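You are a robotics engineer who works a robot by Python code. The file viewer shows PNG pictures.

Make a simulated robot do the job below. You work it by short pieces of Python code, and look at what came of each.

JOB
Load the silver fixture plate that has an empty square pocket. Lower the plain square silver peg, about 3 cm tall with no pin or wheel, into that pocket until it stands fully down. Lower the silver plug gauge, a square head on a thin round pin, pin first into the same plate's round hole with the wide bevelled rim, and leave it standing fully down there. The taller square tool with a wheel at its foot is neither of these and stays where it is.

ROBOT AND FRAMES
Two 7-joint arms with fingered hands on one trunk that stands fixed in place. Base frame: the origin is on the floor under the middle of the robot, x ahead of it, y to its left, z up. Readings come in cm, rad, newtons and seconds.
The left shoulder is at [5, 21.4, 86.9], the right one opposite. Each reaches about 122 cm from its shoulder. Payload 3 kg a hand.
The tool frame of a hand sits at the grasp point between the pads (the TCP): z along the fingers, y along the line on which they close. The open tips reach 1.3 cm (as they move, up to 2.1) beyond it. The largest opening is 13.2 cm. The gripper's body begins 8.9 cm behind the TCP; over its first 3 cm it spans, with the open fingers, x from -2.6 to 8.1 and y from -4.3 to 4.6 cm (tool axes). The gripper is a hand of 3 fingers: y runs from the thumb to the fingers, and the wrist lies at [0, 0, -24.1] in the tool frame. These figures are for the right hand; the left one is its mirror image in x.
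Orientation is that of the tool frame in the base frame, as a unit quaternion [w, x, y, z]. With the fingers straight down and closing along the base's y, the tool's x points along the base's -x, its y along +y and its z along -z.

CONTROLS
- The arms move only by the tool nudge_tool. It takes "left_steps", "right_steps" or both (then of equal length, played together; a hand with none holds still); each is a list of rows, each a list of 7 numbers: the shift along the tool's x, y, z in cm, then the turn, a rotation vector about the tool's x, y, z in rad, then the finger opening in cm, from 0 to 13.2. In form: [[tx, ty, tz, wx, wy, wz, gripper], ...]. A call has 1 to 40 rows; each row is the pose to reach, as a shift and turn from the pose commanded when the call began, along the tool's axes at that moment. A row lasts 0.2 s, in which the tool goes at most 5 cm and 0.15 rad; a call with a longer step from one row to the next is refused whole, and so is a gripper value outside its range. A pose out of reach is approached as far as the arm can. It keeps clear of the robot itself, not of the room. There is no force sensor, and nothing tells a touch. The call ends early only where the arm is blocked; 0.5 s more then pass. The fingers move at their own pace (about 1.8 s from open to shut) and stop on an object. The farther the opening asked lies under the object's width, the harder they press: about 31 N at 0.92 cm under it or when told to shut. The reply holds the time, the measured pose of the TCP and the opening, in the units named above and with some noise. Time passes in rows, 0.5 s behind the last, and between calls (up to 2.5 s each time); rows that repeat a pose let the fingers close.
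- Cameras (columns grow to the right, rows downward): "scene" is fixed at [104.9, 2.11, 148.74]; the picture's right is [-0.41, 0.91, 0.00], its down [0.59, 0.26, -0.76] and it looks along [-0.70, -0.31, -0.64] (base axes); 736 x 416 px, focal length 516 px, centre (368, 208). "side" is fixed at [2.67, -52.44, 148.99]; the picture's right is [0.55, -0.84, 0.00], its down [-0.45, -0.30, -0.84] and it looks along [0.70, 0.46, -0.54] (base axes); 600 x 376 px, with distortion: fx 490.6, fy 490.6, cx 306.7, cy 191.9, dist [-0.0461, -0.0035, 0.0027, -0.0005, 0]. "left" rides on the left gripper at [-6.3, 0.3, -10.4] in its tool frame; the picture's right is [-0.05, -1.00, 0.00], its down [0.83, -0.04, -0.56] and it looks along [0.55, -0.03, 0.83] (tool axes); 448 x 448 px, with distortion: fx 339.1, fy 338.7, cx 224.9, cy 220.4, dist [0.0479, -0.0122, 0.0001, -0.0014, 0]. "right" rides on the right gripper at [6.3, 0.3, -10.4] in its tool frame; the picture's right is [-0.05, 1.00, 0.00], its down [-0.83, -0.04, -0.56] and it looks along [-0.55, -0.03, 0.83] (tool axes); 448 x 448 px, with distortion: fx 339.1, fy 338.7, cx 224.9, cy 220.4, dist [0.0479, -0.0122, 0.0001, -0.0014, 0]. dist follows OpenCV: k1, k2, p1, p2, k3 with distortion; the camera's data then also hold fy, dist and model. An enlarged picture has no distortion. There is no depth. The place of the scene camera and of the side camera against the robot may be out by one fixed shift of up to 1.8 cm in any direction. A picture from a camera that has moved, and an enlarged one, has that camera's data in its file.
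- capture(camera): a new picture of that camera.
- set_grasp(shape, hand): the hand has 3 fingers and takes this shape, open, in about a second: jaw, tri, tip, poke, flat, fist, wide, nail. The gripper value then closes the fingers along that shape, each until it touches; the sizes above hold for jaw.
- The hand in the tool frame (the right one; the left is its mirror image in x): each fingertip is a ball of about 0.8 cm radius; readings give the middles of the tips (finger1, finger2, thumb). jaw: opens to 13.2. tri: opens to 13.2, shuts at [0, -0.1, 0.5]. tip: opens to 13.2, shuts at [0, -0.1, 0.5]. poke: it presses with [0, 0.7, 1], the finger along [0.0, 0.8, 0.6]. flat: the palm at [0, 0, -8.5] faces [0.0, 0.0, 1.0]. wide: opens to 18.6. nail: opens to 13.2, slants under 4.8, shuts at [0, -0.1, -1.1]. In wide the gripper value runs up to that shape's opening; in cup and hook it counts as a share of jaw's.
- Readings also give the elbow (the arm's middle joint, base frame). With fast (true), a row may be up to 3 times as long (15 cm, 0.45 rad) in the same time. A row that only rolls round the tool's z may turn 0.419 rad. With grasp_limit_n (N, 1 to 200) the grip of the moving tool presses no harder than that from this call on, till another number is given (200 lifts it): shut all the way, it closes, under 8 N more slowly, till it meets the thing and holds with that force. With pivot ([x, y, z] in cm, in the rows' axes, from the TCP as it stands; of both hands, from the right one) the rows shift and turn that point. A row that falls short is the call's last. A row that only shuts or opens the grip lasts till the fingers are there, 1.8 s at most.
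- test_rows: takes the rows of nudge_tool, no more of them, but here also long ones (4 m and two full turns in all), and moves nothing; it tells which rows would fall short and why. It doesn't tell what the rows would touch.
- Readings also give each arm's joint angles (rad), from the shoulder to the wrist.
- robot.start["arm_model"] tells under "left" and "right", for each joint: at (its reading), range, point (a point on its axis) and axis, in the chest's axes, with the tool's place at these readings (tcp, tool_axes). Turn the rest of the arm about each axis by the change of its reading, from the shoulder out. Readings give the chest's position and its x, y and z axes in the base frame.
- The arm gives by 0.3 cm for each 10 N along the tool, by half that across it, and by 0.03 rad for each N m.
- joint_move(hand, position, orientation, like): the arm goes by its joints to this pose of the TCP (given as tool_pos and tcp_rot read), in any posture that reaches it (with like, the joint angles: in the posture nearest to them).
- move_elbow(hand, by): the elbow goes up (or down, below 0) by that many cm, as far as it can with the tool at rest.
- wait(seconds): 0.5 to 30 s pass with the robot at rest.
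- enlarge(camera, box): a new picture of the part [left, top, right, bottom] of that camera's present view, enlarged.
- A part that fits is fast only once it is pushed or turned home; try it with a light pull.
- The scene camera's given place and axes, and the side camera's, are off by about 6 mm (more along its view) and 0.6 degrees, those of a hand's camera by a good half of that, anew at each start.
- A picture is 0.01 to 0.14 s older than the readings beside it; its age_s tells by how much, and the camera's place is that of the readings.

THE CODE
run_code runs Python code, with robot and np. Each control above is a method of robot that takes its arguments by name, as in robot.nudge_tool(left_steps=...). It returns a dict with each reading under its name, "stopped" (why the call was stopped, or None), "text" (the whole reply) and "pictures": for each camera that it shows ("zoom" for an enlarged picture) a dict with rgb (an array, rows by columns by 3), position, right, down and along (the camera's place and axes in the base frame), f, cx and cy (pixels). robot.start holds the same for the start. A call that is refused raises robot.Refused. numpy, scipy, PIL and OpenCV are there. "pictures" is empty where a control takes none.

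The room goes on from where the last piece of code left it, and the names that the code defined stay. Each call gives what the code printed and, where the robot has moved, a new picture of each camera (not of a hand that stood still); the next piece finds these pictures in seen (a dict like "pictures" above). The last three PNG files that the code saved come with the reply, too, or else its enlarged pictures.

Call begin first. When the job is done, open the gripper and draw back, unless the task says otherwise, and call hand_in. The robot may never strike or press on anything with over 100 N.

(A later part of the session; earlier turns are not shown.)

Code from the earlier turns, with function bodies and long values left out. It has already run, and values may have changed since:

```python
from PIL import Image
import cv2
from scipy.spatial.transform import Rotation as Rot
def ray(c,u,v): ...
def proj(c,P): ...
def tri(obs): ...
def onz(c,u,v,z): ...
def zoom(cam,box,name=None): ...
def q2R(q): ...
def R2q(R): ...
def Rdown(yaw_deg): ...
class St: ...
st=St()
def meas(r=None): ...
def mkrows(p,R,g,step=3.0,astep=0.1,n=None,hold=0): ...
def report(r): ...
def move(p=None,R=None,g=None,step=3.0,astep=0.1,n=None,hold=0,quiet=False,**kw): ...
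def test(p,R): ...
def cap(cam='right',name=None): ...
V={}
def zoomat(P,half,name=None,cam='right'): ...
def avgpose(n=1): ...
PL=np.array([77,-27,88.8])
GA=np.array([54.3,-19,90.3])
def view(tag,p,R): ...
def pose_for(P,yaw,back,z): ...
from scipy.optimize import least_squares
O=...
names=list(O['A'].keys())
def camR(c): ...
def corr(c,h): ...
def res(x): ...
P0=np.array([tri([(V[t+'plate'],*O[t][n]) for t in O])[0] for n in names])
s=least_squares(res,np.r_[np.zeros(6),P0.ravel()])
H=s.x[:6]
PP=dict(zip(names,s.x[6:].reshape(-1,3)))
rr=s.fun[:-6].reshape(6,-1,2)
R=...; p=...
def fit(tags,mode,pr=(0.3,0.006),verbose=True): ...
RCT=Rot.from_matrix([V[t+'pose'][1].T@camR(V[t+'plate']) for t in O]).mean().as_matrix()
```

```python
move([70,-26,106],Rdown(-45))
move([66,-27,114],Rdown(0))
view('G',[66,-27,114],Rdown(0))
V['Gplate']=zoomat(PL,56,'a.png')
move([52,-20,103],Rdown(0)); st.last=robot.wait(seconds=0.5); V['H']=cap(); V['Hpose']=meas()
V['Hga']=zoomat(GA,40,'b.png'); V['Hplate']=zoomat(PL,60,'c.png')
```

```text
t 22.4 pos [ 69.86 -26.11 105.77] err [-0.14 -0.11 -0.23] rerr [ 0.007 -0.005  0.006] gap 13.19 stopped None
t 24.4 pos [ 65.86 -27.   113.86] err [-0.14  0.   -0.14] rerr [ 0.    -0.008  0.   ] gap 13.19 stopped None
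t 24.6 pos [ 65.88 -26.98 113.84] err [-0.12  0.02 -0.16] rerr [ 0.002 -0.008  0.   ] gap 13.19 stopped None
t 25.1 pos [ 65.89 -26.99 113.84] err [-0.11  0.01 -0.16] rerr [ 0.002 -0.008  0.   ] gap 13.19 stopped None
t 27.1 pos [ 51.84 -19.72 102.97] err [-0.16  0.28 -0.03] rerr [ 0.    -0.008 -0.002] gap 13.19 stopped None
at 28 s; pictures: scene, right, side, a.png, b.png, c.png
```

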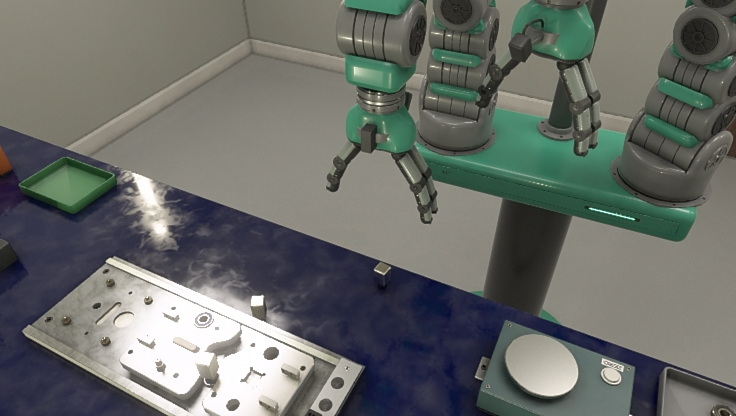

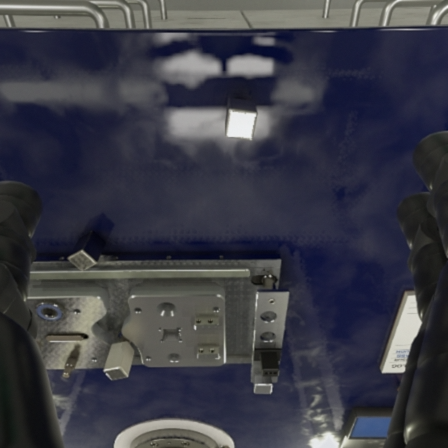

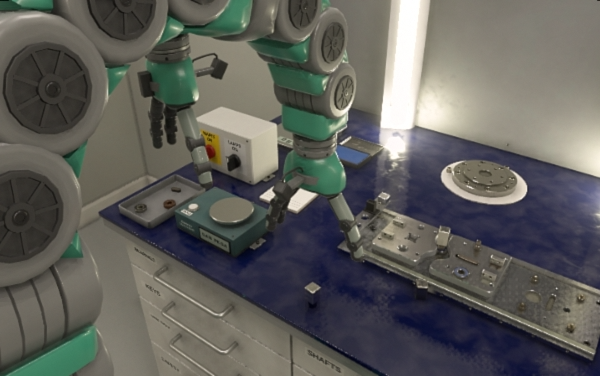

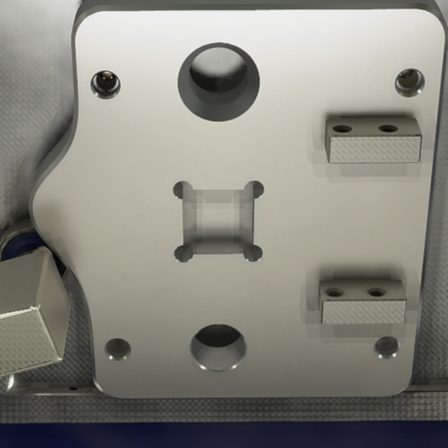

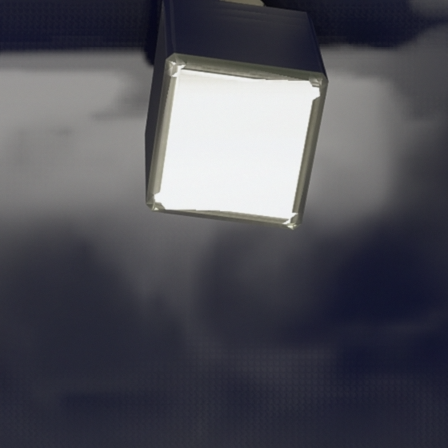

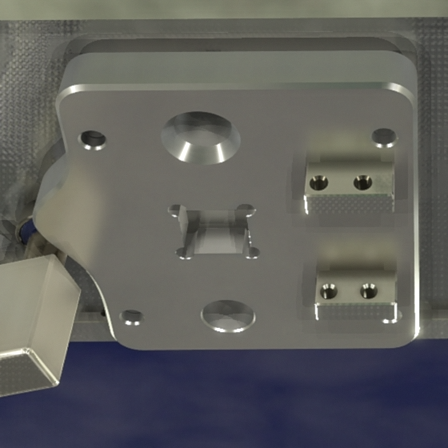

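```python
O['G']=dict(rNR=(182,189),rNL=(254,189),rFR=(183,253),rFL=(253,253),sNR=(105,84),sNL=(410,82),sFR=(118,349),sFL=(387,348),bev=(219,82),pl=(219,347))
O['H']=dict(rNR=(177,211),rNL=(246,210),rFR=(185,253),rFL=(252,253),sNR=(92,140),sNL=(385,138),sFR=(131,317),sFL=(391,316),bev=(201,138),pl=(229,316))
def fit2(tags,mode='cam',sv=0.05,sf=1e-4):
    cams={}
    for t in tags:
        c=dict(V[t+'plate'])
        if mode=='tool':
            p,R=V[t+'pose']; Rt=camR(c)@RCT.T
            c['position']=p+Rt@np.array([6.3,0.3,-10.4])
        cams[t]=c
    n=len(tags)
    def un(x):
        return x[:6],x[6],np.c_[x[8:28].reshape(-1,2),np.full(10,x[7])],x[28:].reshape(n,3)
    def res(x):
        h,fs,P,dv=un(x); out=[]
        for i,t in enumerate(tags):
            c=corr(cams[t],h); c['position']=c['position']+dv[i]; c['f']=c['f']*(1+fs)
            out.append((proj(c,P)-np.array([O[t][k] for k in names])).ravel()/0.5)
        out+= [h[:3]/0.3,h[3:]/0.006,dv.ravel()/sv,[fs/sf]]
        return np.concatenate(out)
    s=least_squares(res,np.r_[np.zeros(7),89.3,P0[:,:2].ravel(),np.zeros(3*n)])
    h,fs,P,dv=un(s.x); C=np.linalg.inv(s.jac.T@s.jac)
    print(mode,'cost',s.cost,'H',h,'sd',np.sqrt(np.diag(C))[:8],'fs',fs,'pocket',P[:4].mean(0),'bev',P[8]); print(dv.T)
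    return h,P
H,P=fit2('ABCDEFGH'); PP=dict(zip(names,P)); print(P)
fit2('ABCDEFGH',sf=0.02); fit2('ABCDEFGH','tool');fit2('ABCGH')
for sh in ['tri','tip','nail','jaw']:
    r=robot.set_grasp(shape=sh,hand='right'); print(sh,r['right_fingertips'],r['right_finger_gap'])
    for g in [4.0,2.0]:
        r=move(g=g,quiet=True); print(g,r['right_fingertips'],r['right_finger_gap'])
    V['sh'+sh]=cap(); V['shs'+sh]=zoom('scene',[300,110,460,240])
    V['shd'+sh]=zoom('side',[240,150,400,290])
Image.fromarray(np.hstack([V['sh'+s]['rgb'] for s in ['tri','tip','nail','jaw']])).save('a.png')
Image.fromarray(np.vstack([np.hstack([V['shs'+s]['rgb'] for s in ss]) for ss in [['tri','tip'],['nail','jaw']]])).save('b.png')
Image.fromarray(np.vstack([np.hstack([V['shd'+s]['rgb'] for s in ss]) for ss in [['tri','tip'],['nail','jaw']]])).save('c.png')
```

```text
cam cost 84.82408911893215 H [ 0.087  0.167  0.128 -0.007  0.004  0.001] sd [0.055 0.173 0.251 0.001 0.002 0.002 0.    0.306] fs -4.229454041959109e-06 pocket [ 77.143 -26.902  89.489] bev [ 73.035 -26.707  89.489]
[[-0.007  0.008  0.01   0.024 -0.079 -0.011  0.019  0.035]
 [ 0.059  0.062 -0.037 -0.092  0.004 -0.05   0.037  0.017]
 [-0.005 -0.001  0.018  0.018 -0.026 -0.037  0.056 -0.023]]
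[[ 76.098 -27.859  89.489]
 [ 76.193 -25.855  89.489]
 [ 78.086 -27.956  89.489]
 [ 78.193 -25.936  89.489]
 [ 72.949 -29.723  89.489]
 [ 73.318 -21.652  89.489]
 [ 81.185 -30.089  89.489]
 [ 81.58  -22.023  89.489]
 [ 73.035 -26.707  89.489]
 [ 81.292 -27.067  89.489]]
cam cost 83.61891250993355 H [ 0.082  0.229  0.175 -0.006  0.004  0.   ] sd [0.055 0.177 0.253 0.001 0.002 0.002 0.004 0.309] fs -0.005682410361651248 pocket [ 77.14  -26.902  89.555] bev [ 73.026 -26.708  89.555]
[[-0.007  0.001  0.004  0.021 -0.082 -0.011  0.046  0.03 ]
 [ 0.058  0.064 -0.044 -0.092  0.006 -0.051  0.034  0.024]
 [-0.003  0.02   0.01   0.021 -0.02  -0.03   0.054 -0.052]]
tool cost 96.69065351661392 H [ 0.144  0.059  0.053 -0.008  0.002  0.001] sd [0.055 0.173 0.251 0.001 0.002 0.002 0.    0.306] fs -2.2673868963153457e-06 pocket [ 77.052 -26.857  89.455] bev [ 72.927 -26.655  89.455]
[[-0.002 -0.001 -0.162  0.017 -0.055  0.062  0.087  0.053]
 [ 0.104  0.025  0.02   0.021 -0.075  0.018 -0.078 -0.035]
 [ 0.026  0.086 -0.018 -0.037 -0.032 -0.071  0.037  0.008]]
cam cost 43.600780633245726 H [ 0.002 -0.009  0.013 -0.008  0.005  0.003] sd [0.3   0.3   0.3   0.002 0.002 0.002 0.    0.308] fs -1.5544336936492923e-06 pocket [ 76.927 -26.979  89.502] bev [ 72.815 -26.781  89.502]
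[[-0.023 -0.009 -0.001 -0.005  0.037]
 [ 0.027  0.024 -0.051 -0.013  0.012]
 [-0.015 -0.002 -0.001  0.044 -0.026]]
tri [[1.25, 7.47, 0.44], [-1.23, 7.4, 0.51], [0.06, -7.52, 0.35]] 13.19
4.0 [[1.23, 2.68, 0.54], [-1.24, 2.71, 0.52], [-0.03, -2.91, 0.39]] 3.97
2.0 [[1.28, 1.78, 0.47], [-1.18, 1.82, 0.49], [0.04, -1.78, 0.29]] 2.16
tip [[1.18, 7.24, 0.58], [-1.25, 7.23, 0.63], [0.04, -7.38, 0.43]] 13.08
4.0 [[1.18, 2.7, 0.44], [-1.24, 2.68, 0.46], [-0.07, -2.89, 0.4]] 3.9
2.0 [[1.22, 1.83, 0.42], [-1.14, 1.8, 0.54], [-0.01, -1.9, 0.37]] 2.0
nail [[1.25, 7.23, 0.61], [-1.22, 7.15, 0.61], [-0.02, -7.45, 0.42]] 12.27
4.0 [[1.26, 2.71, -1.12], [-1.13, 2.65, -1.11], [0.06, -2.94, -1.19]] 3.91
2.0 [[1.25, 1.68, -1.0], [-1.23, 1.67, -1.06], [0.01, -1.95, -1.2]] 1.95
jaw [[1.21, 7.16, 0.58], [-1.17, 7.16, 0.61], [-0.04, -7.33, 0.46]] 13.0
4.0 [[1.26, 2.69, 0.43], [-1.13, 2.74, 0.53], [-0.02, -3.04, 0.38]] 3.97
2.0 [[1.2, 1.59, 0.37], [-1.2, 1.62, 0.44], [0.06, -1.67, 0.36]] 1.87
at 47 s; pictures: scene, right, side, a.png, b.png, c.png
```

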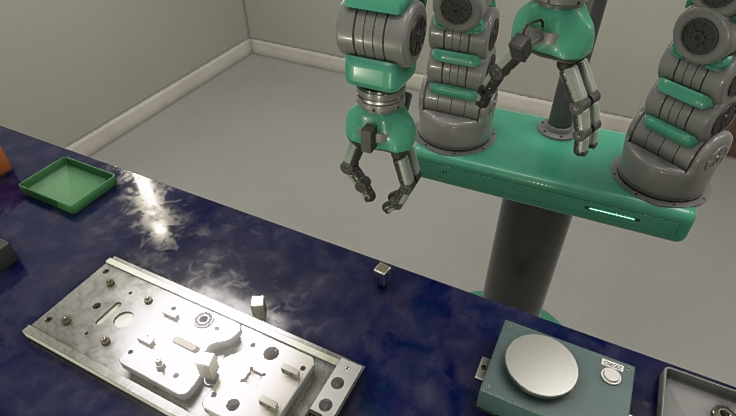

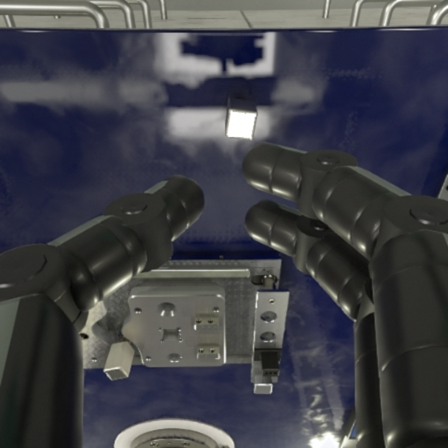

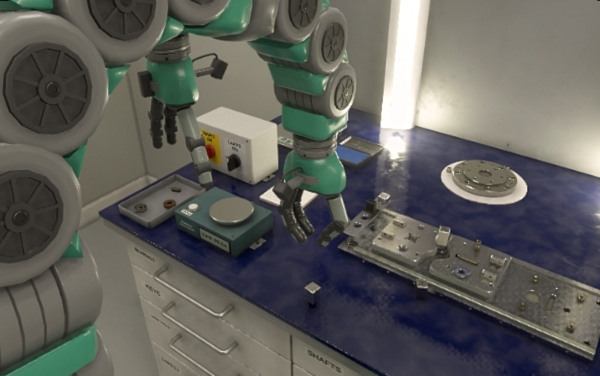

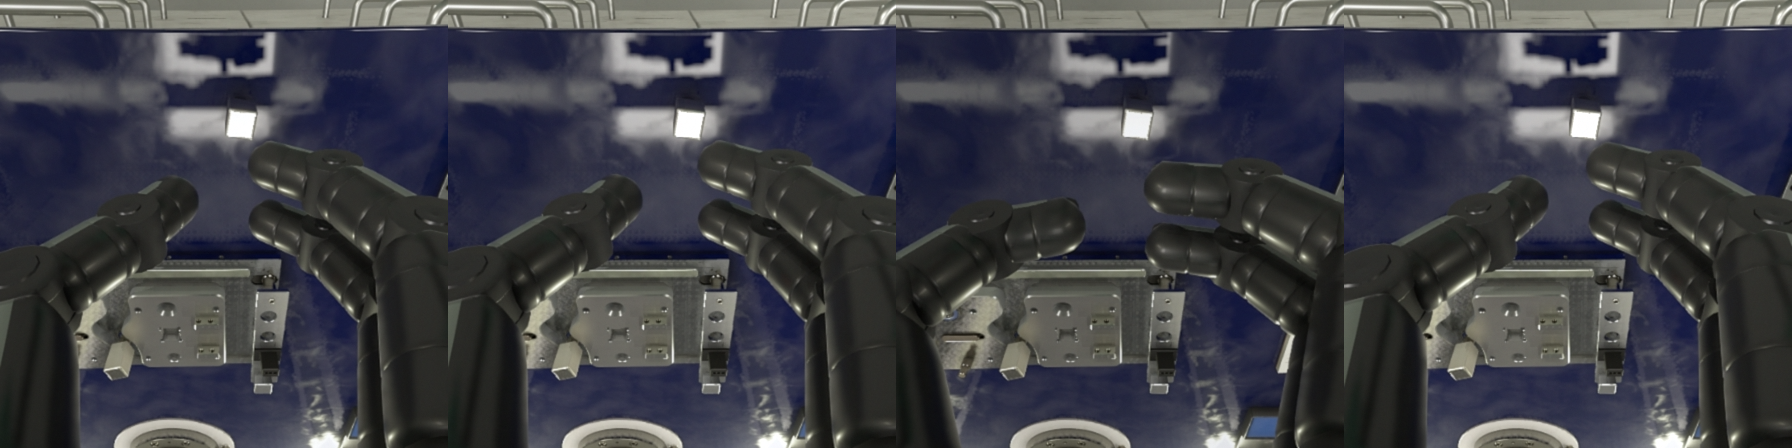

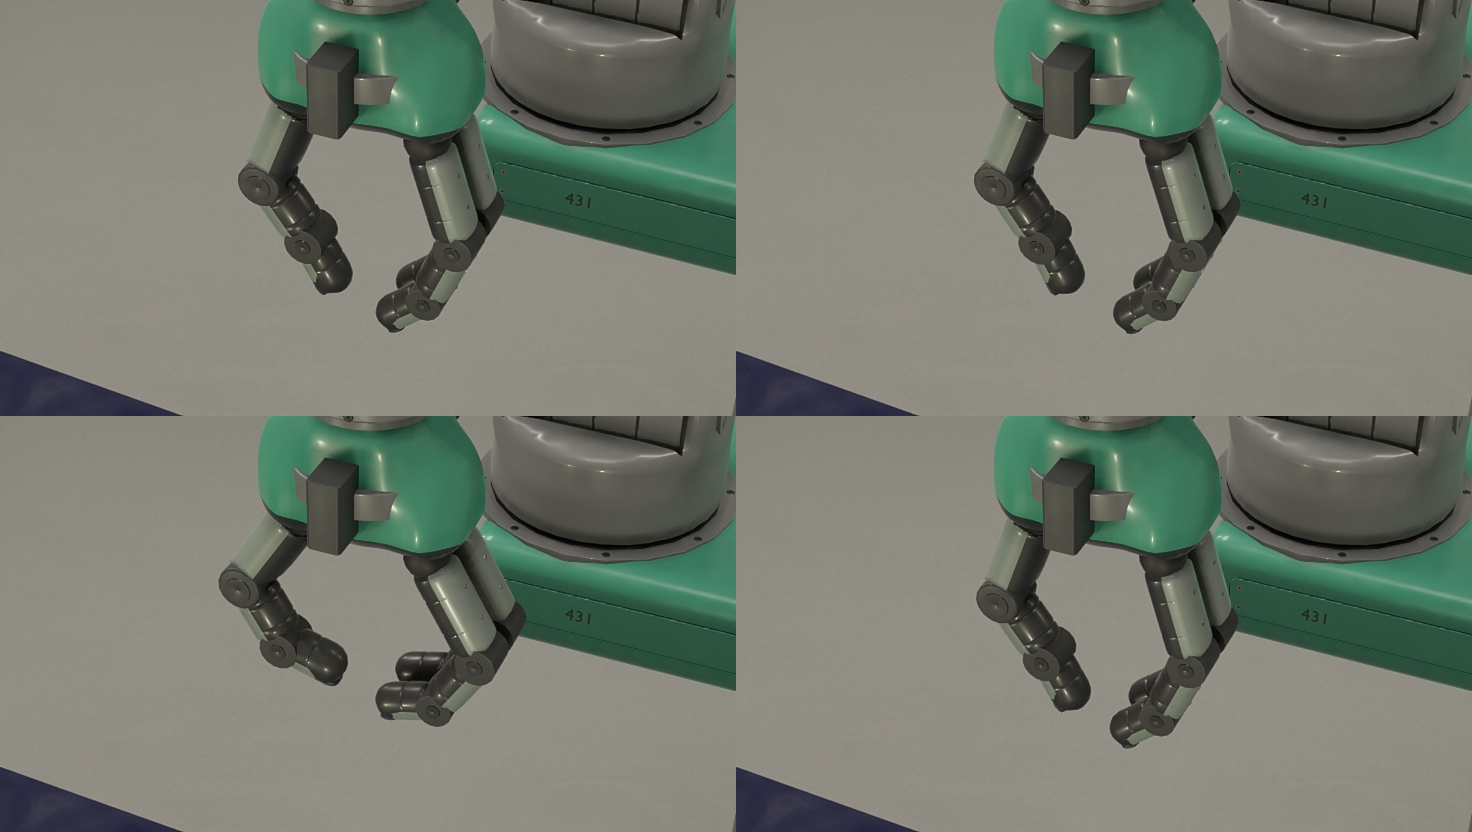

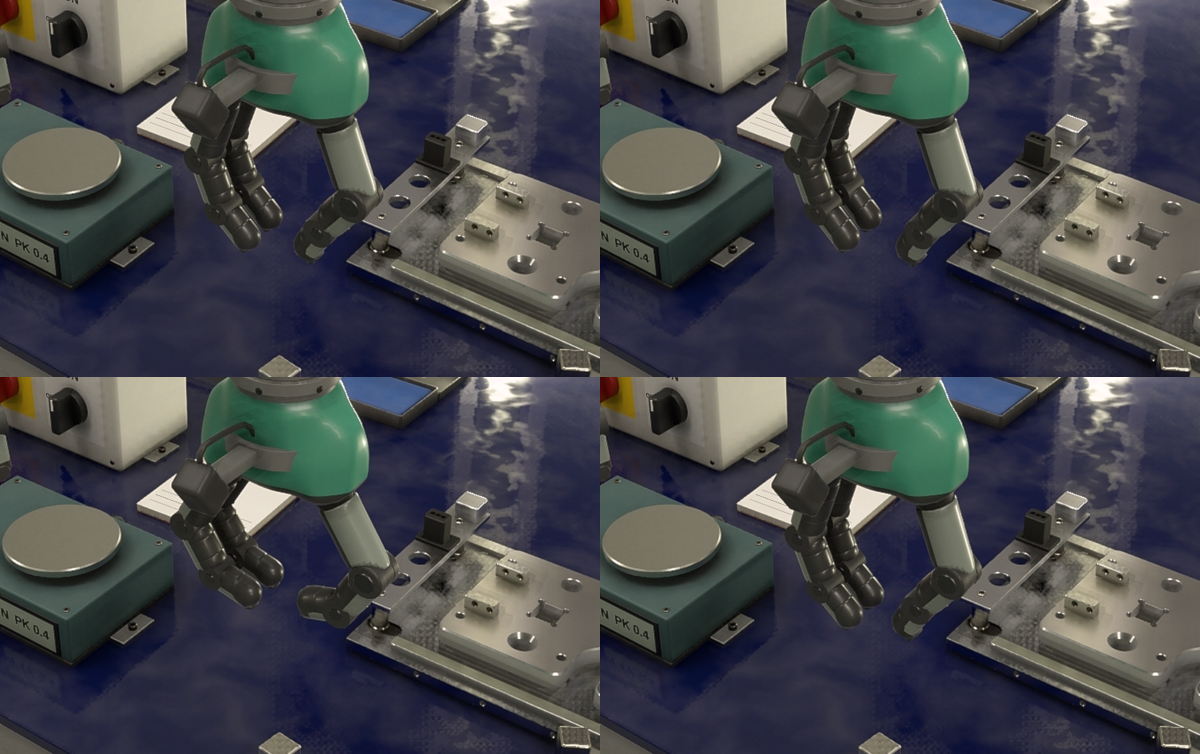

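```python
def C(c): return corr(c,H)
pg={'A':[(207,133),(310,280),(193,362),(90,222)],'C':[(249,93),(340,212),(222,277),(132,165)],'D':[(385,138),(291,320),(141,243),(235,57)]}
pts=[]
for i in range(4):
    P,e=tri([(C(V[t+'peg']),*pg[t][i]) for t in pg]); print(P,np.array(e)); pts.append(P)
pts=np.array(pts); print('centre',pts.mean(0))
for t in pg:
    q=np.array([onz(C(V[t+'peg']),*uv,pts[:,2].mean()) for uv in pg[t]]); d=np.roll(q,-1,0)-q
    print(t,q.mean(0),np.linalg.norm(d,axis=1),np.degrees(np.arctan2(d[:,1],d[:,0]))%90)
# bottom corner
for z in [85.5,86,86.5,87]: print(z,onz(C(V['Cpeg']),283,7,z),onz(C(V['Apeg']),263,100,z),onz(C(V['Apeg']),351,232,z))
# tall tool top
print('tool',tri([(C(V['Eplate']),181,430),(C(V['Fplate']),314,402),(C(V['Cplate']),68,340),(C(V['Dplate']),45,188)]))
print('black',tri([(C(V['B']),396,191),(C(V['F']),229,43),(C(V['A']),362,247)]))
q=np.array([PP[k] for k in ['rNR','rFR','rFL','rNL']]); d=np.roll(q,-1,0)-q; print(np.linalg.norm(d,axis=1),np.degrees(np.arctan2(d[:,1],d[:,0])))
d=PP['pl']-PP['bev']; print(np.degrees(np.arctan2(d[1],d[0])),np.linalg.norm(d))
d=PP['sNL']-PP['sNR']; print(np.degrees(np.arctan2(d[1],d[0])),np.linalg.norm(d))
d=PP['sFL']-PP['sFR']; print(np.degrees(np.arctan2(d[1],d[0])),np.linalg.norm(d))
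def rectify(c,ctr,z,half,N=800,yaw=0):
    g=(np.arange(N)+0.5)/N*2*half-half
    Y,X=np.meshgrid(g,g); cy,sy=np.cos(np.radians(yaw)),np.sin(np.radians(yaw))
    P=np.stack([ctr[0]+cy*X-sy*Y,ctr[1]+sy*X+cy*Y,np.full_like(X,z)],-1).reshape(-1,3)
    uv=proj(c,P).reshape(N,N,2).astype(np.float32)
    return cv2.remap(c['rgb'],uv[...,0],uv[...,1],cv2.INTER_CUBIC)
PK=q.mean(0)
Image.fromarray(np.hstack([rectify(C(V[t+'plate']),PK,PK[2],2,500,-2.6) for t in 'ABF'])).save('a.png')
Image.fromarray(np.hstack([rectify(C(V[t+'plate']),PP['bev'],PK[2],2,500,-2.6) for t in 'ABG'])).save('b.png')
```

```text
[ 64.806 -33.164  89.448] [0.078 0.066 0.059]
[ 66.451 -32.25   89.471] [0.081 0.07  0.05 ]
[ 67.33  -33.889  89.438] [0.074 0.072 0.063]
[ 65.673 -34.752  89.496] [0.074 0.068 0.065]
centre [ 66.065 -33.514  89.463]
A [ 66.099 -33.587  89.463] [1.894 1.842 1.877 1.823] [28.728 28.253 28.13  28.792]
C [ 65.991 -33.491  89.463] [1.886 1.856 1.843 1.836] [28.962 27.341 28.336 28.674]
D [ 66.093 -33.461  89.463] [1.872 1.862 1.866 1.794] [29.292 28.519 27.232 28.731]
85.5 [ 65.08  -33.316  85.5  ] [ 64.934 -33.429  85.5  ] [ 66.624 -32.526  85.5  ]
86 [ 64.903 -33.221  86.   ] [ 64.882 -33.314  86.   ] [ 66.543 -32.426  86.   ]
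86.5 [ 64.725 -33.126  86.5  ] [ 64.83  -33.199  86.5  ] [ 66.462 -32.327  86.5  ]
87 [ 64.547 -33.031  87.   ] [ 64.778 -33.084  87.   ] [ 66.381 -32.228  87.   ]
tool (array([ 78.836, -32.362,  92.81 ]), [0.23087765162606663, 0.04223491314040542, 0.11856743936035961, 0.148986914622499])
black (array([ 80.009, -16.278,  92.305]), [0.04027367876114232, 0.07109881278781578, 0.05042435402495095])
[1.99  2.023 2.002 2.007] [ -2.789  86.982 177.662 -92.696]
-2.4990827340396793 8.264632363207332
87.38402499356013 8.078924411043092
87.20128532581673 8.075280172414892
at 47 s; pictures: a.png, b.png
```

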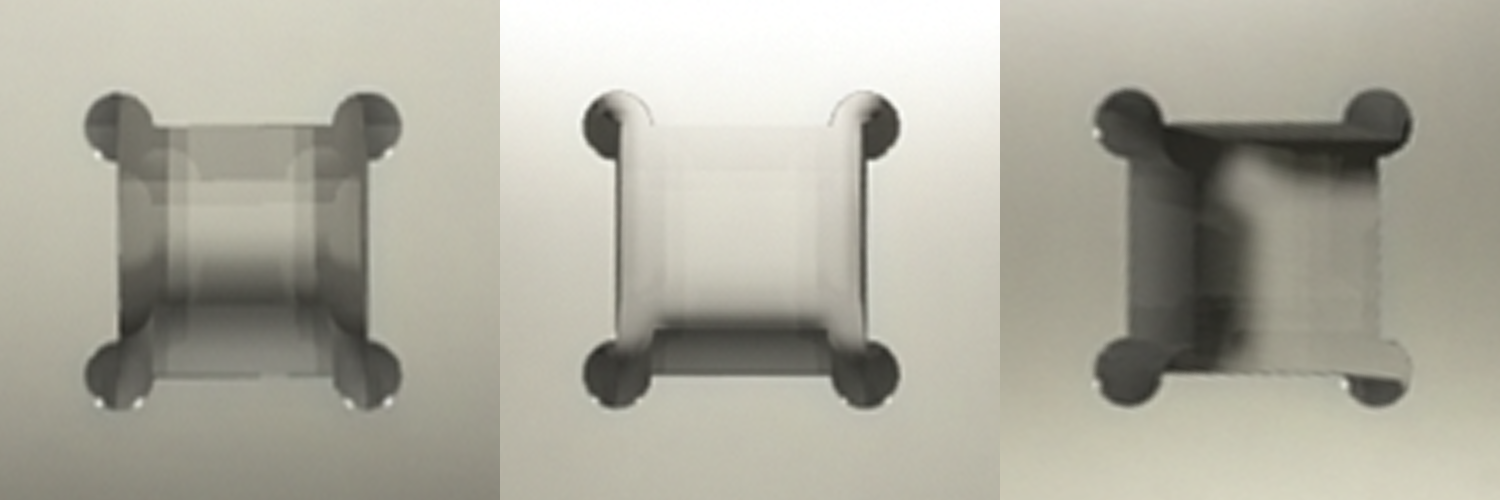

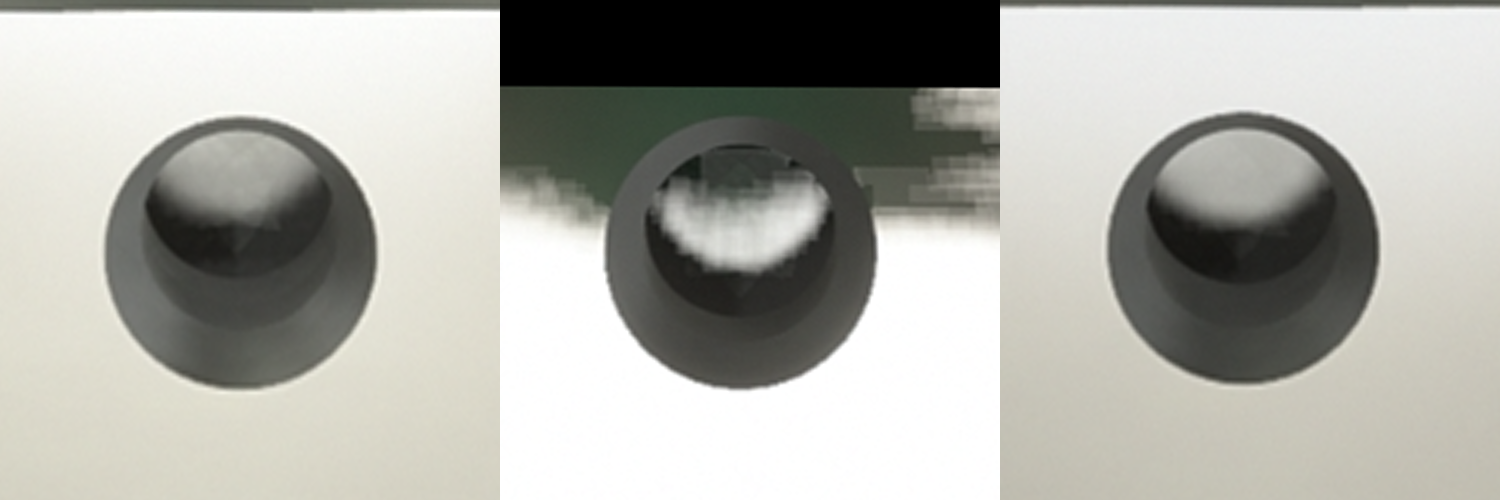

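```python
# calibrate fixed cameras' offsets against the hand-camera model, using plate features
z1=zoom('scene',[215,320,335,416]); 
sc_obs=dict(rNR=(266,210),rNL=(320,236),rFR=(225,263),rFL=(280,290),sNR=(272,108),sNL=(489,209),sFR=(103,324),bev=(351,144),pl=(186,367))
for k,uv in sc_obs.items(): print(k,onz(z1,*uv,PK[2])-PP[k])
c=V['shsjaw']; p,R=meas()
def onplane(c,u,v,P,n):
    o,r=ray(c,u,v); return o+r*((P-o)@n)/(r@n)
for nm,uv,xo in [('ttip',(336,276),0),('tdist',(303,248),-0.9),('tmid',(259,185),-1.0),('ftip',(394,310),-1.2),('fdist',(422,305),-2.1),('fmid',(452,254),-2.2)]:
    P=onplane(c,*uv,p+R@np.array([xo,0,0]),R[:,0]); print(nm,R.T@(P-p))
# tall tool top corners
for uv in [(276,384),(329,374),(349,411),(297,431)]: print(onz(C(V['Fplate']),*uv,92.8))
for uv in [(31,323),(96,316),(103,350),(47,362)]: print(onz(C(V['Cplate']),*uv,92.8))
for yaw in [-2.6,-92.6]:
    for P in [[77.1,-26.9,95],[77.1,-26.9,91],[73,-26.7,92]]:
        test(P,Rdown(yaw))
Image.fromarray(rectify(C(V['A']),[72,-30],87.5,10,800)).save('a.png')
```

```text
rNR [0.412 0.7   0.   ]
rNL [0.402 0.656 0.   ]
rFR [0.405 0.693 0.   ]
rFL [0.377 0.641 0.   ]
sNR [0.44  0.693 0.   ]
sNL [0.435 0.59  0.   ]
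sFR [0.366 0.747 0.   ]
bev [0.466 0.637 0.   ]
pl [0.385 0.684 0.   ]
ttip [ 0.    -1.526  0.921]
tdist [-0.9   -2.73  -0.916]
tmid [-1.    -4.761 -3.789]
ftip [-1.2    1.795  0.877]
fdist [-2.1    3.415 -0.627]
fmid [-2.2    4.653 -3.833]
[ 77.844 -31.313  92.8  ]
[ 79.547 -31.314  92.8  ]
[ 79.911 -33.02   92.8  ]
[ 78.1   -33.484  92.8  ]
[ 77.757 -33.464  92.8  ]
[ 77.519 -31.298  92.8  ]
[ 79.23  -31.208  92.8  ]
[ 79.767 -33.174  92.8  ]
every row is in reach
right fingertips at the last pose, as now bent (base frame): [[75.9, -25.2, 94.4], [78.3, -25.2, 94.3], [76.9, -28.6, 94.5]]
every row is in reach
right fingertips at the last pose, as now bent (base frame): [[75.9, -25.2, 90.4], [78.3, -25.2, 90.3], [76.9, -28.6, 90.5]]
every row is in reach
right fingertips at the last pose, as now bent (base frame): [[71.8, -25.0, 91.4], [74.2, -25.0, 91.3], [72.8, -28.4, 91.5]]
every row is in reach
right fingertips at the last pose, as now bent (base frame): [[78.6, -25.7, 94.4], [78.6, -28.1, 94.3], [75.3, -26.8, 94.5]]
every row is in reach
right fingertips at the last pose, as now bent (base frame): [[78.6, -25.7, 90.4], [78.6, -28.1, 90.3], [75.3, -26.8, 90.5]]
every row is in reach
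right fingertips at the last pose, as now bent (base frame): [[74.5, -25.5, 91.4], [74.5, -27.9, 91.3], [71.2, -26.6, 91.5]]
at 47 s; pictures: scene, side, a.png
```

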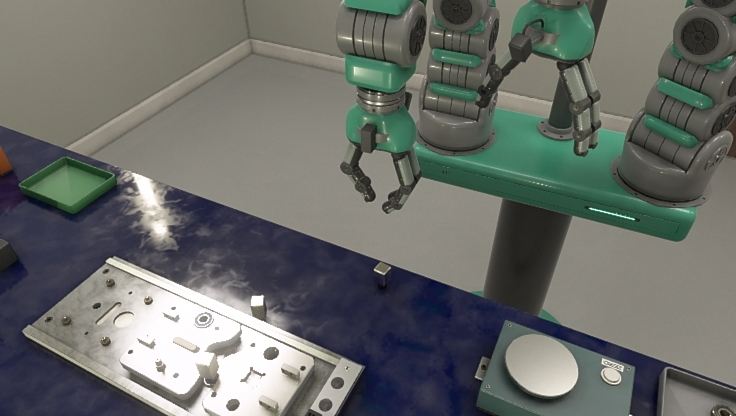

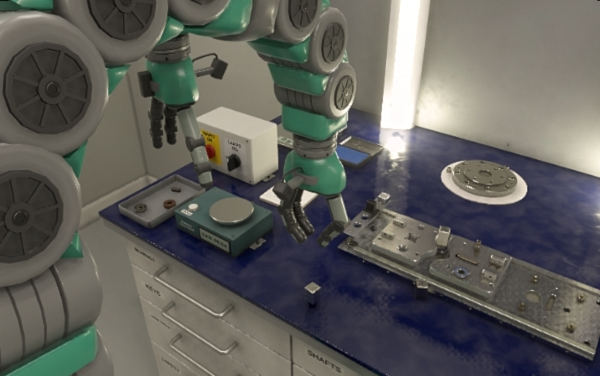

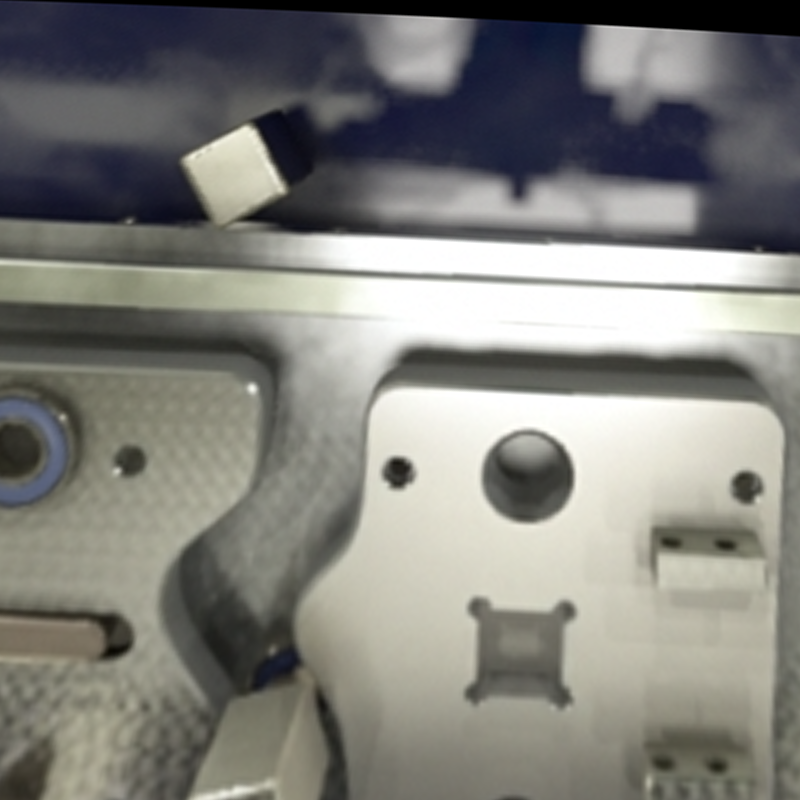

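```python
def campose(c=None):
    # tool pose as implied by the camera's given place
    c=c or cap(); Rt=camR(c)@RCT.T
    return np.array(c['position'])-Rt@np.array([6.3,0.3,-10.4]),Rt
def status():
    c=cap(); p,R=campose(c); pm,Rm=meas()
    print('cmd',st.p,'camtool',p,'read',pm,'rerr',Rot.from_matrix(R@st.R.T).as_rotvec(),'tips',st.last['right_fingertips'],'gap',st.last['right_finger_gap']); return c
def zoomfix(cam,P,half,name=None):
    return zoomat(np.array(P)+(np.array([0.4,0.68,0]) if cam=='scene' else 0),half,name,cam)
PEG=np.array([66.06,-33.51,89.55])
move([66.06,-33.51,100],Rdown(28.5),g=4.0)
move([66.06,-33.51,93],step=1.5,hold=1); c=status()
V['p1']=zoomat(PEG,90,'a.png')
zoomfix('scene',PEG+[0,0,1],35,'b.png'); zoomfix('side',PEG+[0,0,1],32,'c.png')
```

```text
t 48.5 pos [ 65.72 -33.56  99.99] err [-0.34 -0.05 -0.01] rerr [ 0.004 -0.001 -0.   ] gap 3.97 stopped None
t 50.1 pos [ 65.87 -33.56  92.69] err [-0.19 -0.05 -0.31] rerr [ 0.001 -0.006 -0.005] gap 3.97 stopped None
cmd [ 66.06 -33.51  93.  ] camtool [ 65.873 -33.643  92.508] read [ 65.87 -33.56  92.69] rerr [ 0.001 -0.004 -0.003] tips [[1.25, 2.83, 0.43], [-1.22, 2.82, 0.67], [-0.04, -2.89, 0.4]] gap 3.97
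at 50 s; pictures: scene, right, side, a.png, b.png, c.png
```

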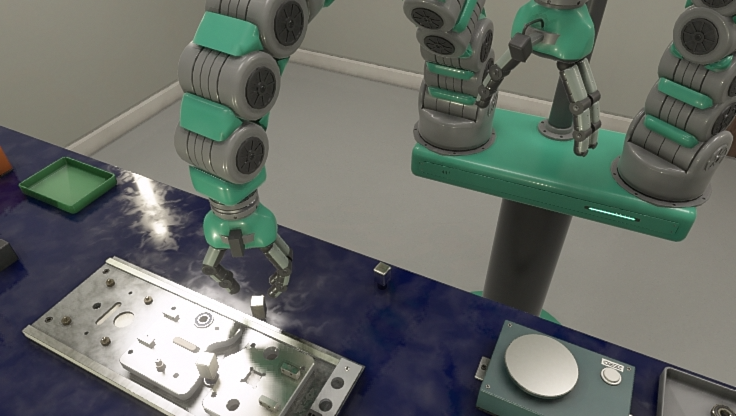

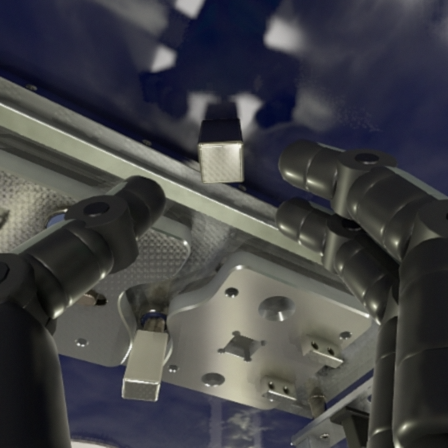

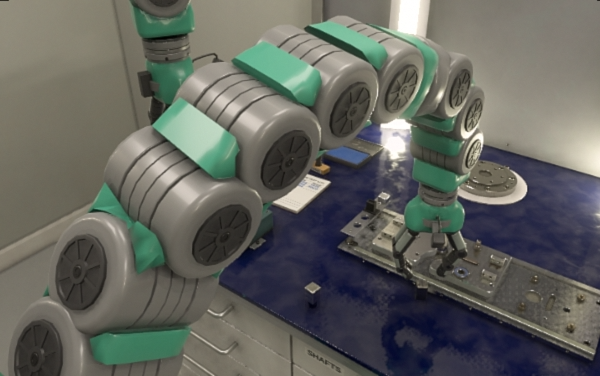

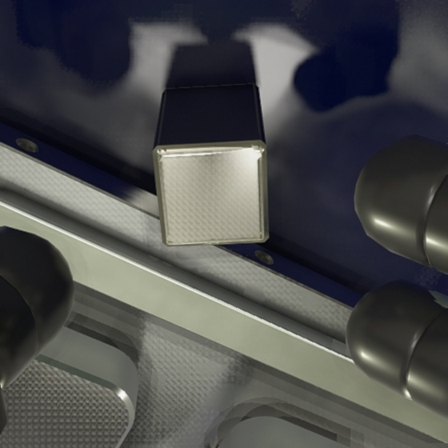

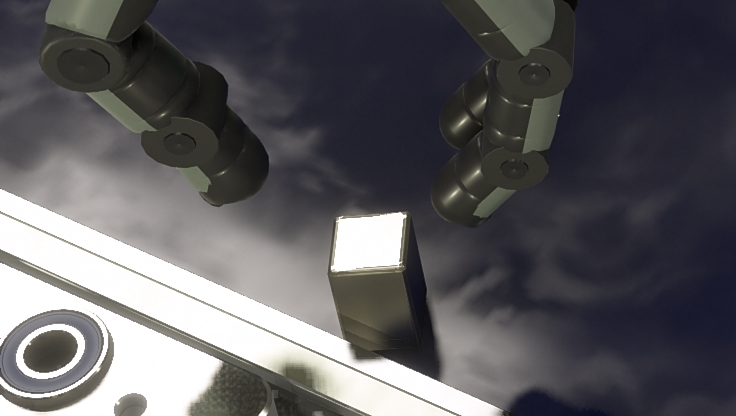

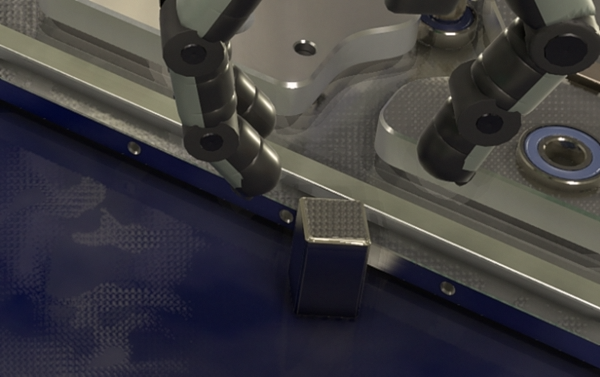

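```python
def up(c,k):
    d=dict(c); d['rgb']=cv2.resize(c['rgb'],None,fx=k,fy=k,interpolation=cv2.INTER_CUBIC)
    d['f']=c['f']*k; d['cx']=(c['cx']+0.5)*k-0.5; d['cy']=(c['cy']+0.5)*k-0.5
    if 'fy' in c: d['fy']=c['fy']*k
    return d
def drawl(im,c,P,col,closed=True):
    uv=(proj(c,P)*16).astype(np.int32); cv2.polylines(im,[uv],closed,col,1,cv2.LINE_AA,4)
def ballring(c,P,r):
    o=np.array(c['position']); d=P-o; L=np.linalg.norm(d); d/=L
    a=np.cross(d,[0,0,1.]); a/=np.linalg.norm(a); b=np.cross(d,a); t=np.linspace(0,2*np.pi,60)
    return P-d*r*r/L+r*np.sqrt(1-r*r/L/L)*(np.outer(np.cos(t),a)+np.outer(np.sin(t),b))
def boxpts(top,R,w,h):
    s=np.array([[-1,-1],[1,-1],[1,1],[-1,1]])*w/2
    T=np.array([top+R@np.array([x,y,0]) for x,y in s]); return T,T-R[:,2]*h
def drawbox(im,c,top,R,w,h,col=(255,0,0)):
    T,B=boxpts(top,R,w,h); drawl(im,c,T,col); drawl(im,c,B,col)
    for a,b in zip(T,B): drawl(im,c,[a,b],col,False)
def Rz(d): return Rot.from_euler('z',d,degrees=True).as_matrix()
c=cap(); p,R=campose(c)
cc=up(C(c),2.5); im=cc['rgb'].copy(); im=(255*(im/255.)**0.6).astype(np.uint8)
for t in st.last['right_fingertips']: drawl(im,cc,ballring(cc,p+R@np.array(t),0.8),(0,255,0))
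drawbox(im,cc,PEG-[0,0,0.08],Rz(28.5),1.93,3.0)
for k in PP: drawl(im,cc,ballring(cc,PP[k],0.2),(255,255,0))
Image.fromarray(im[200:1100,200:1000]).save('a.png')
for uv in [(154,148),(267,143),(269,242),(163,245)]: print(onz(C(V['p1']),*uv,89.46))
```

```text
[ 65.576 -34.881  89.46 ]
[ 64.695 -33.224  89.46 ]
[ 66.321 -32.349  89.46 ]
[ 67.182 -34.03   89.46 ]
at 50 s; pictures: a.png
```

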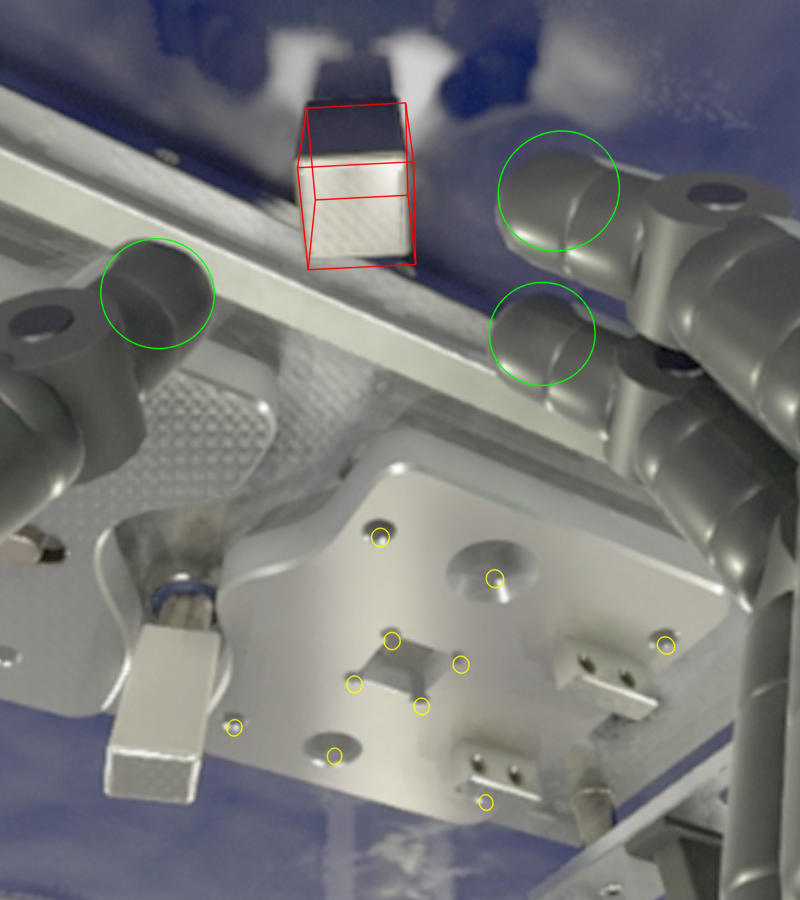

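```python
move([66.1,-33.5,90.5],step=0.8,hold=1); c=status()
move([66.1,-33.5,89.4],step=0.5,hold=1); c=status()
V['p2']=zoomat(PEG-[0,0,1],110,'a.png')
zoomfix('scene',PEG,35,'b.png'); zoomfix('side',PEG,32,'c.png')
```

```text
t 51.4 pos [ 66.   -33.44  90.3 ] err [-0.1   0.06 -0.2 ] rerr [ 0.003 -0.005 -0.005] gap 3.97 stopped None
cmd [ 66.1 -33.5  90.5] camtool [ 66.126 -33.347  90.298] read [ 66.   -33.44  90.3 ] rerr [ 0.002 -0.004 -0.002] tips [[1.25, 2.83, 0.43], [-1.22, 2.82, 0.67], [-0.04, -2.89, 0.4]] gap 3.97
t 52.4 pos [ 66.13 -33.44  89.26] err [ 0.03  0.06 -0.14] rerr [ 0.001 -0.006 -0.005] gap 3.97 stopped None
cmd [ 66.1 -33.5  89.4] camtool [ 66.243 -33.366  89.16 ] read [ 66.13 -33.44  89.26] rerr [ 0.    -0.005 -0.004] tips [[1.25, 2.83, 0.43], [-1.22, 2.82, 0.67], [-0.04, -2.89, 0.4]] gap 3.97
at 52 s; pictures: scene, right, side, a.png, b.png, c.png
```

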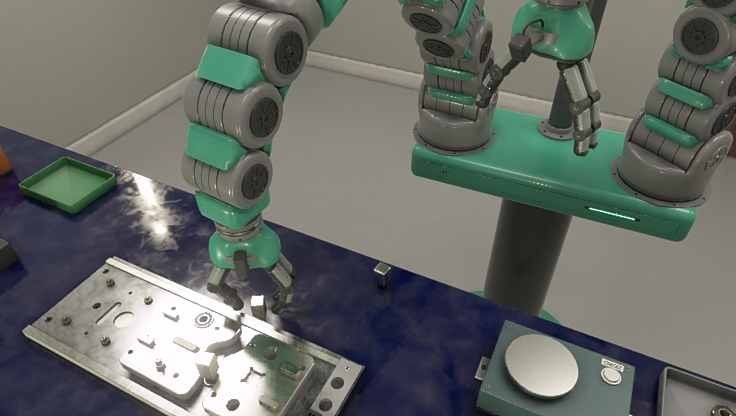

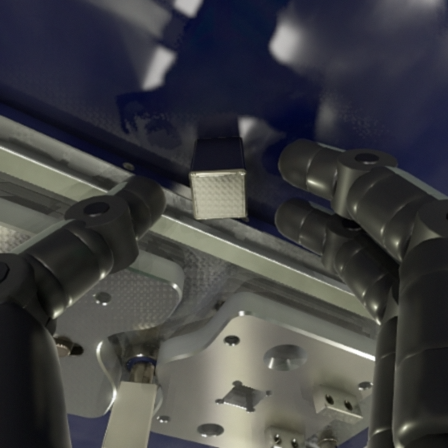

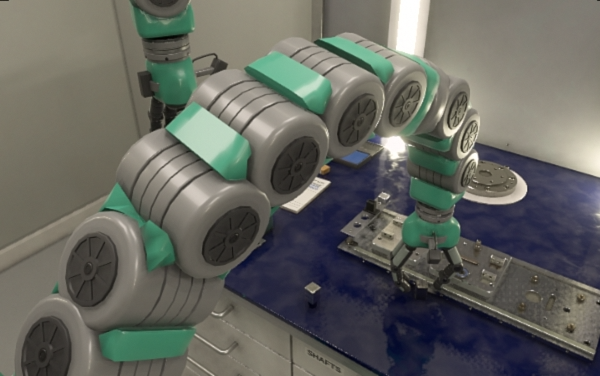

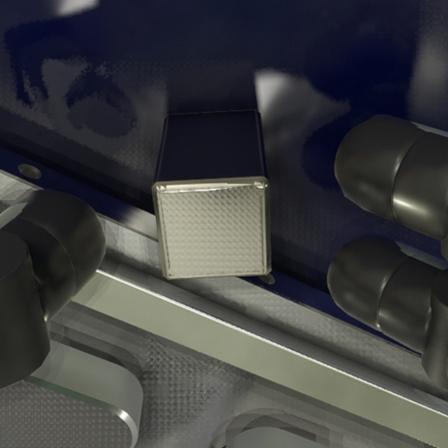

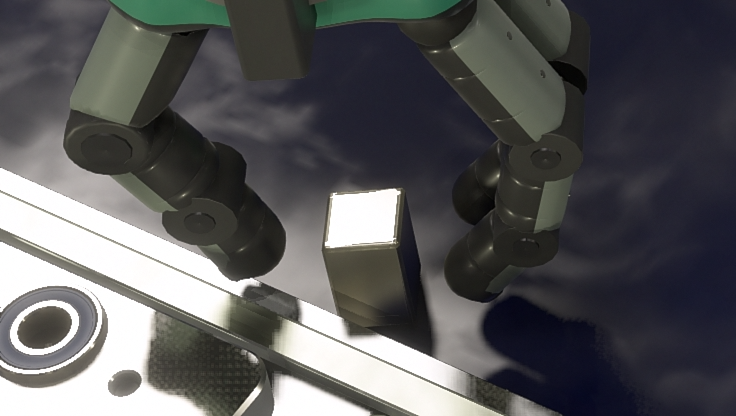

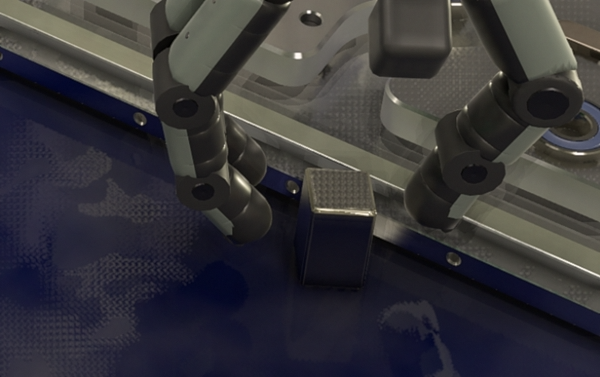

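```python
zs=zoomfix('scene',PEG,35); zd=zoomfix('side',PEG,32); zh=C(V['p2'])
def shift(c,d): e=dict(c); e['position']=np.array(c['position'])+d; return e
def align(c,u,v,P):
    o,r=ray(c,u,v); d=P-o; return shift(c,d-r*(d@r))
top=onz(zh,214,231,89.46); print(top)
zs2=align(zs,363,219,top); zd2=align(zd,340,192,top); print(zs2['position']-zs['position'],zd2['position']-zd['position'])
p,R=campose()
for nm,a,b,c_ in [('f1',(489,192),(244,215),(384,164)),('f2',(482,264),(240,161),(371,281)),('th',(247,241),(432,203),(60,238))]:
    P,e=tri([(zs2,*a),(zd2,*b),(zh,*c_)]); print(nm,R.T@(P-top),np.array(e),'in tool',R.T@(P-p))
print('peg top in tool',R.T@(top-p))
```

```text
[ 66.033 -33.554  89.46 ]
[-0.321 -0.495  0.499] [-0.391  1.074 -0.098]
f1 [0.917 2.911 0.323] [0.121 0.047 0.083] in tool [1.189 2.844 0.021]
f2 [-1.393  2.857  0.315] [0.138 0.062 0.088] in tool [-1.121  2.79   0.014]
th [-0.205 -2.797  0.385] [0.1   0.028 0.083] in tool [ 0.067 -2.864  0.084]
peg top in tool [ 0.272 -0.067 -0.301]
at 52 s; pictures: 144_zoom.png, 146_zoom.png
```

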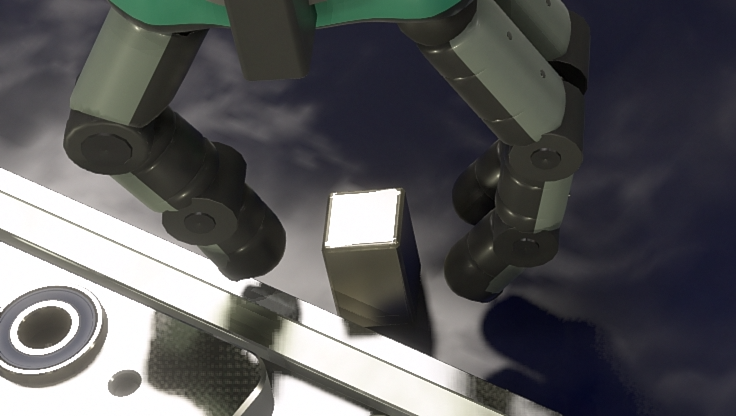

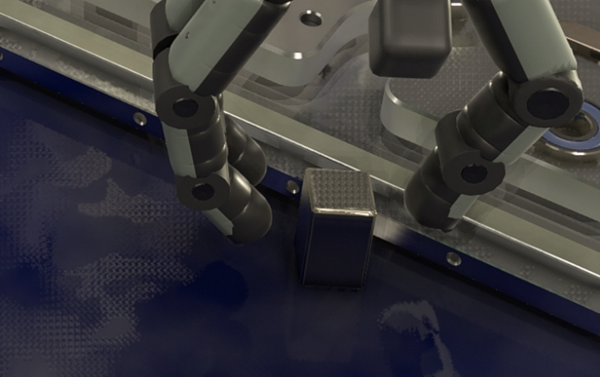

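```python
H=H.copy(); H[:3]+=RCT.T@np.array([0,0,0.43]); print(H)
for k in PP: PP[k]=PP[k]-[0,0,0.43]
PK=PK-[0,0,0.43]; PEG=PEG-[0,0,0.43]
move(st.p+st.R@np.array([0.23,-0.03,0.4]),n=2,hold=1); c=status()
move(g=2.8,hold=1); c=status()
V['p3']=zoomat(PEG-[0,0,1],80,'a.png')
zs=zoomfix('scene',PEG,35,'b.png'); zd=zoomfix('side',PEG,32,'c.png')
```

```text
[ 0.087 -0.072  0.486 -0.007  0.004  0.001]
t 53.1 pos [ 65.91 -33.5   88.9 ] err [-0.002  0.136 -0.1  ] rerr [ 0.002 -0.008 -0.005] gap 3.97 stopped None
cmd [ 65.912 -33.636  89.   ] camtool [ 65.926 -33.416  88.782] read [ 65.91 -33.5   88.9 ] rerr [ 0.003 -0.006 -0.004] tips [[1.25, 2.83, 0.43], [-1.22, 2.82, 0.67], [-0.04, -2.89, 0.4]] gap 3.97
t 54.1 pos [ 65.92 -33.51  88.94] err [ 0.008  0.126 -0.06 ] rerr [-0.    -0.006 -0.005] gap 2.85 stopped None
cmd [ 65.912 -33.636  89.   ] camtool [ 65.924 -33.427  88.811] read [ 65.92 -33.51  88.94] rerr [ 0.002 -0.006 -0.004] tips [[1.22, 2.07, 0.49], [-1.19, 2.06, 0.58], [-0.01, -2.19, 0.4]] gap 2.85
at 54 s; pictures: scene, right, side, a.png, b.png, c.png
```

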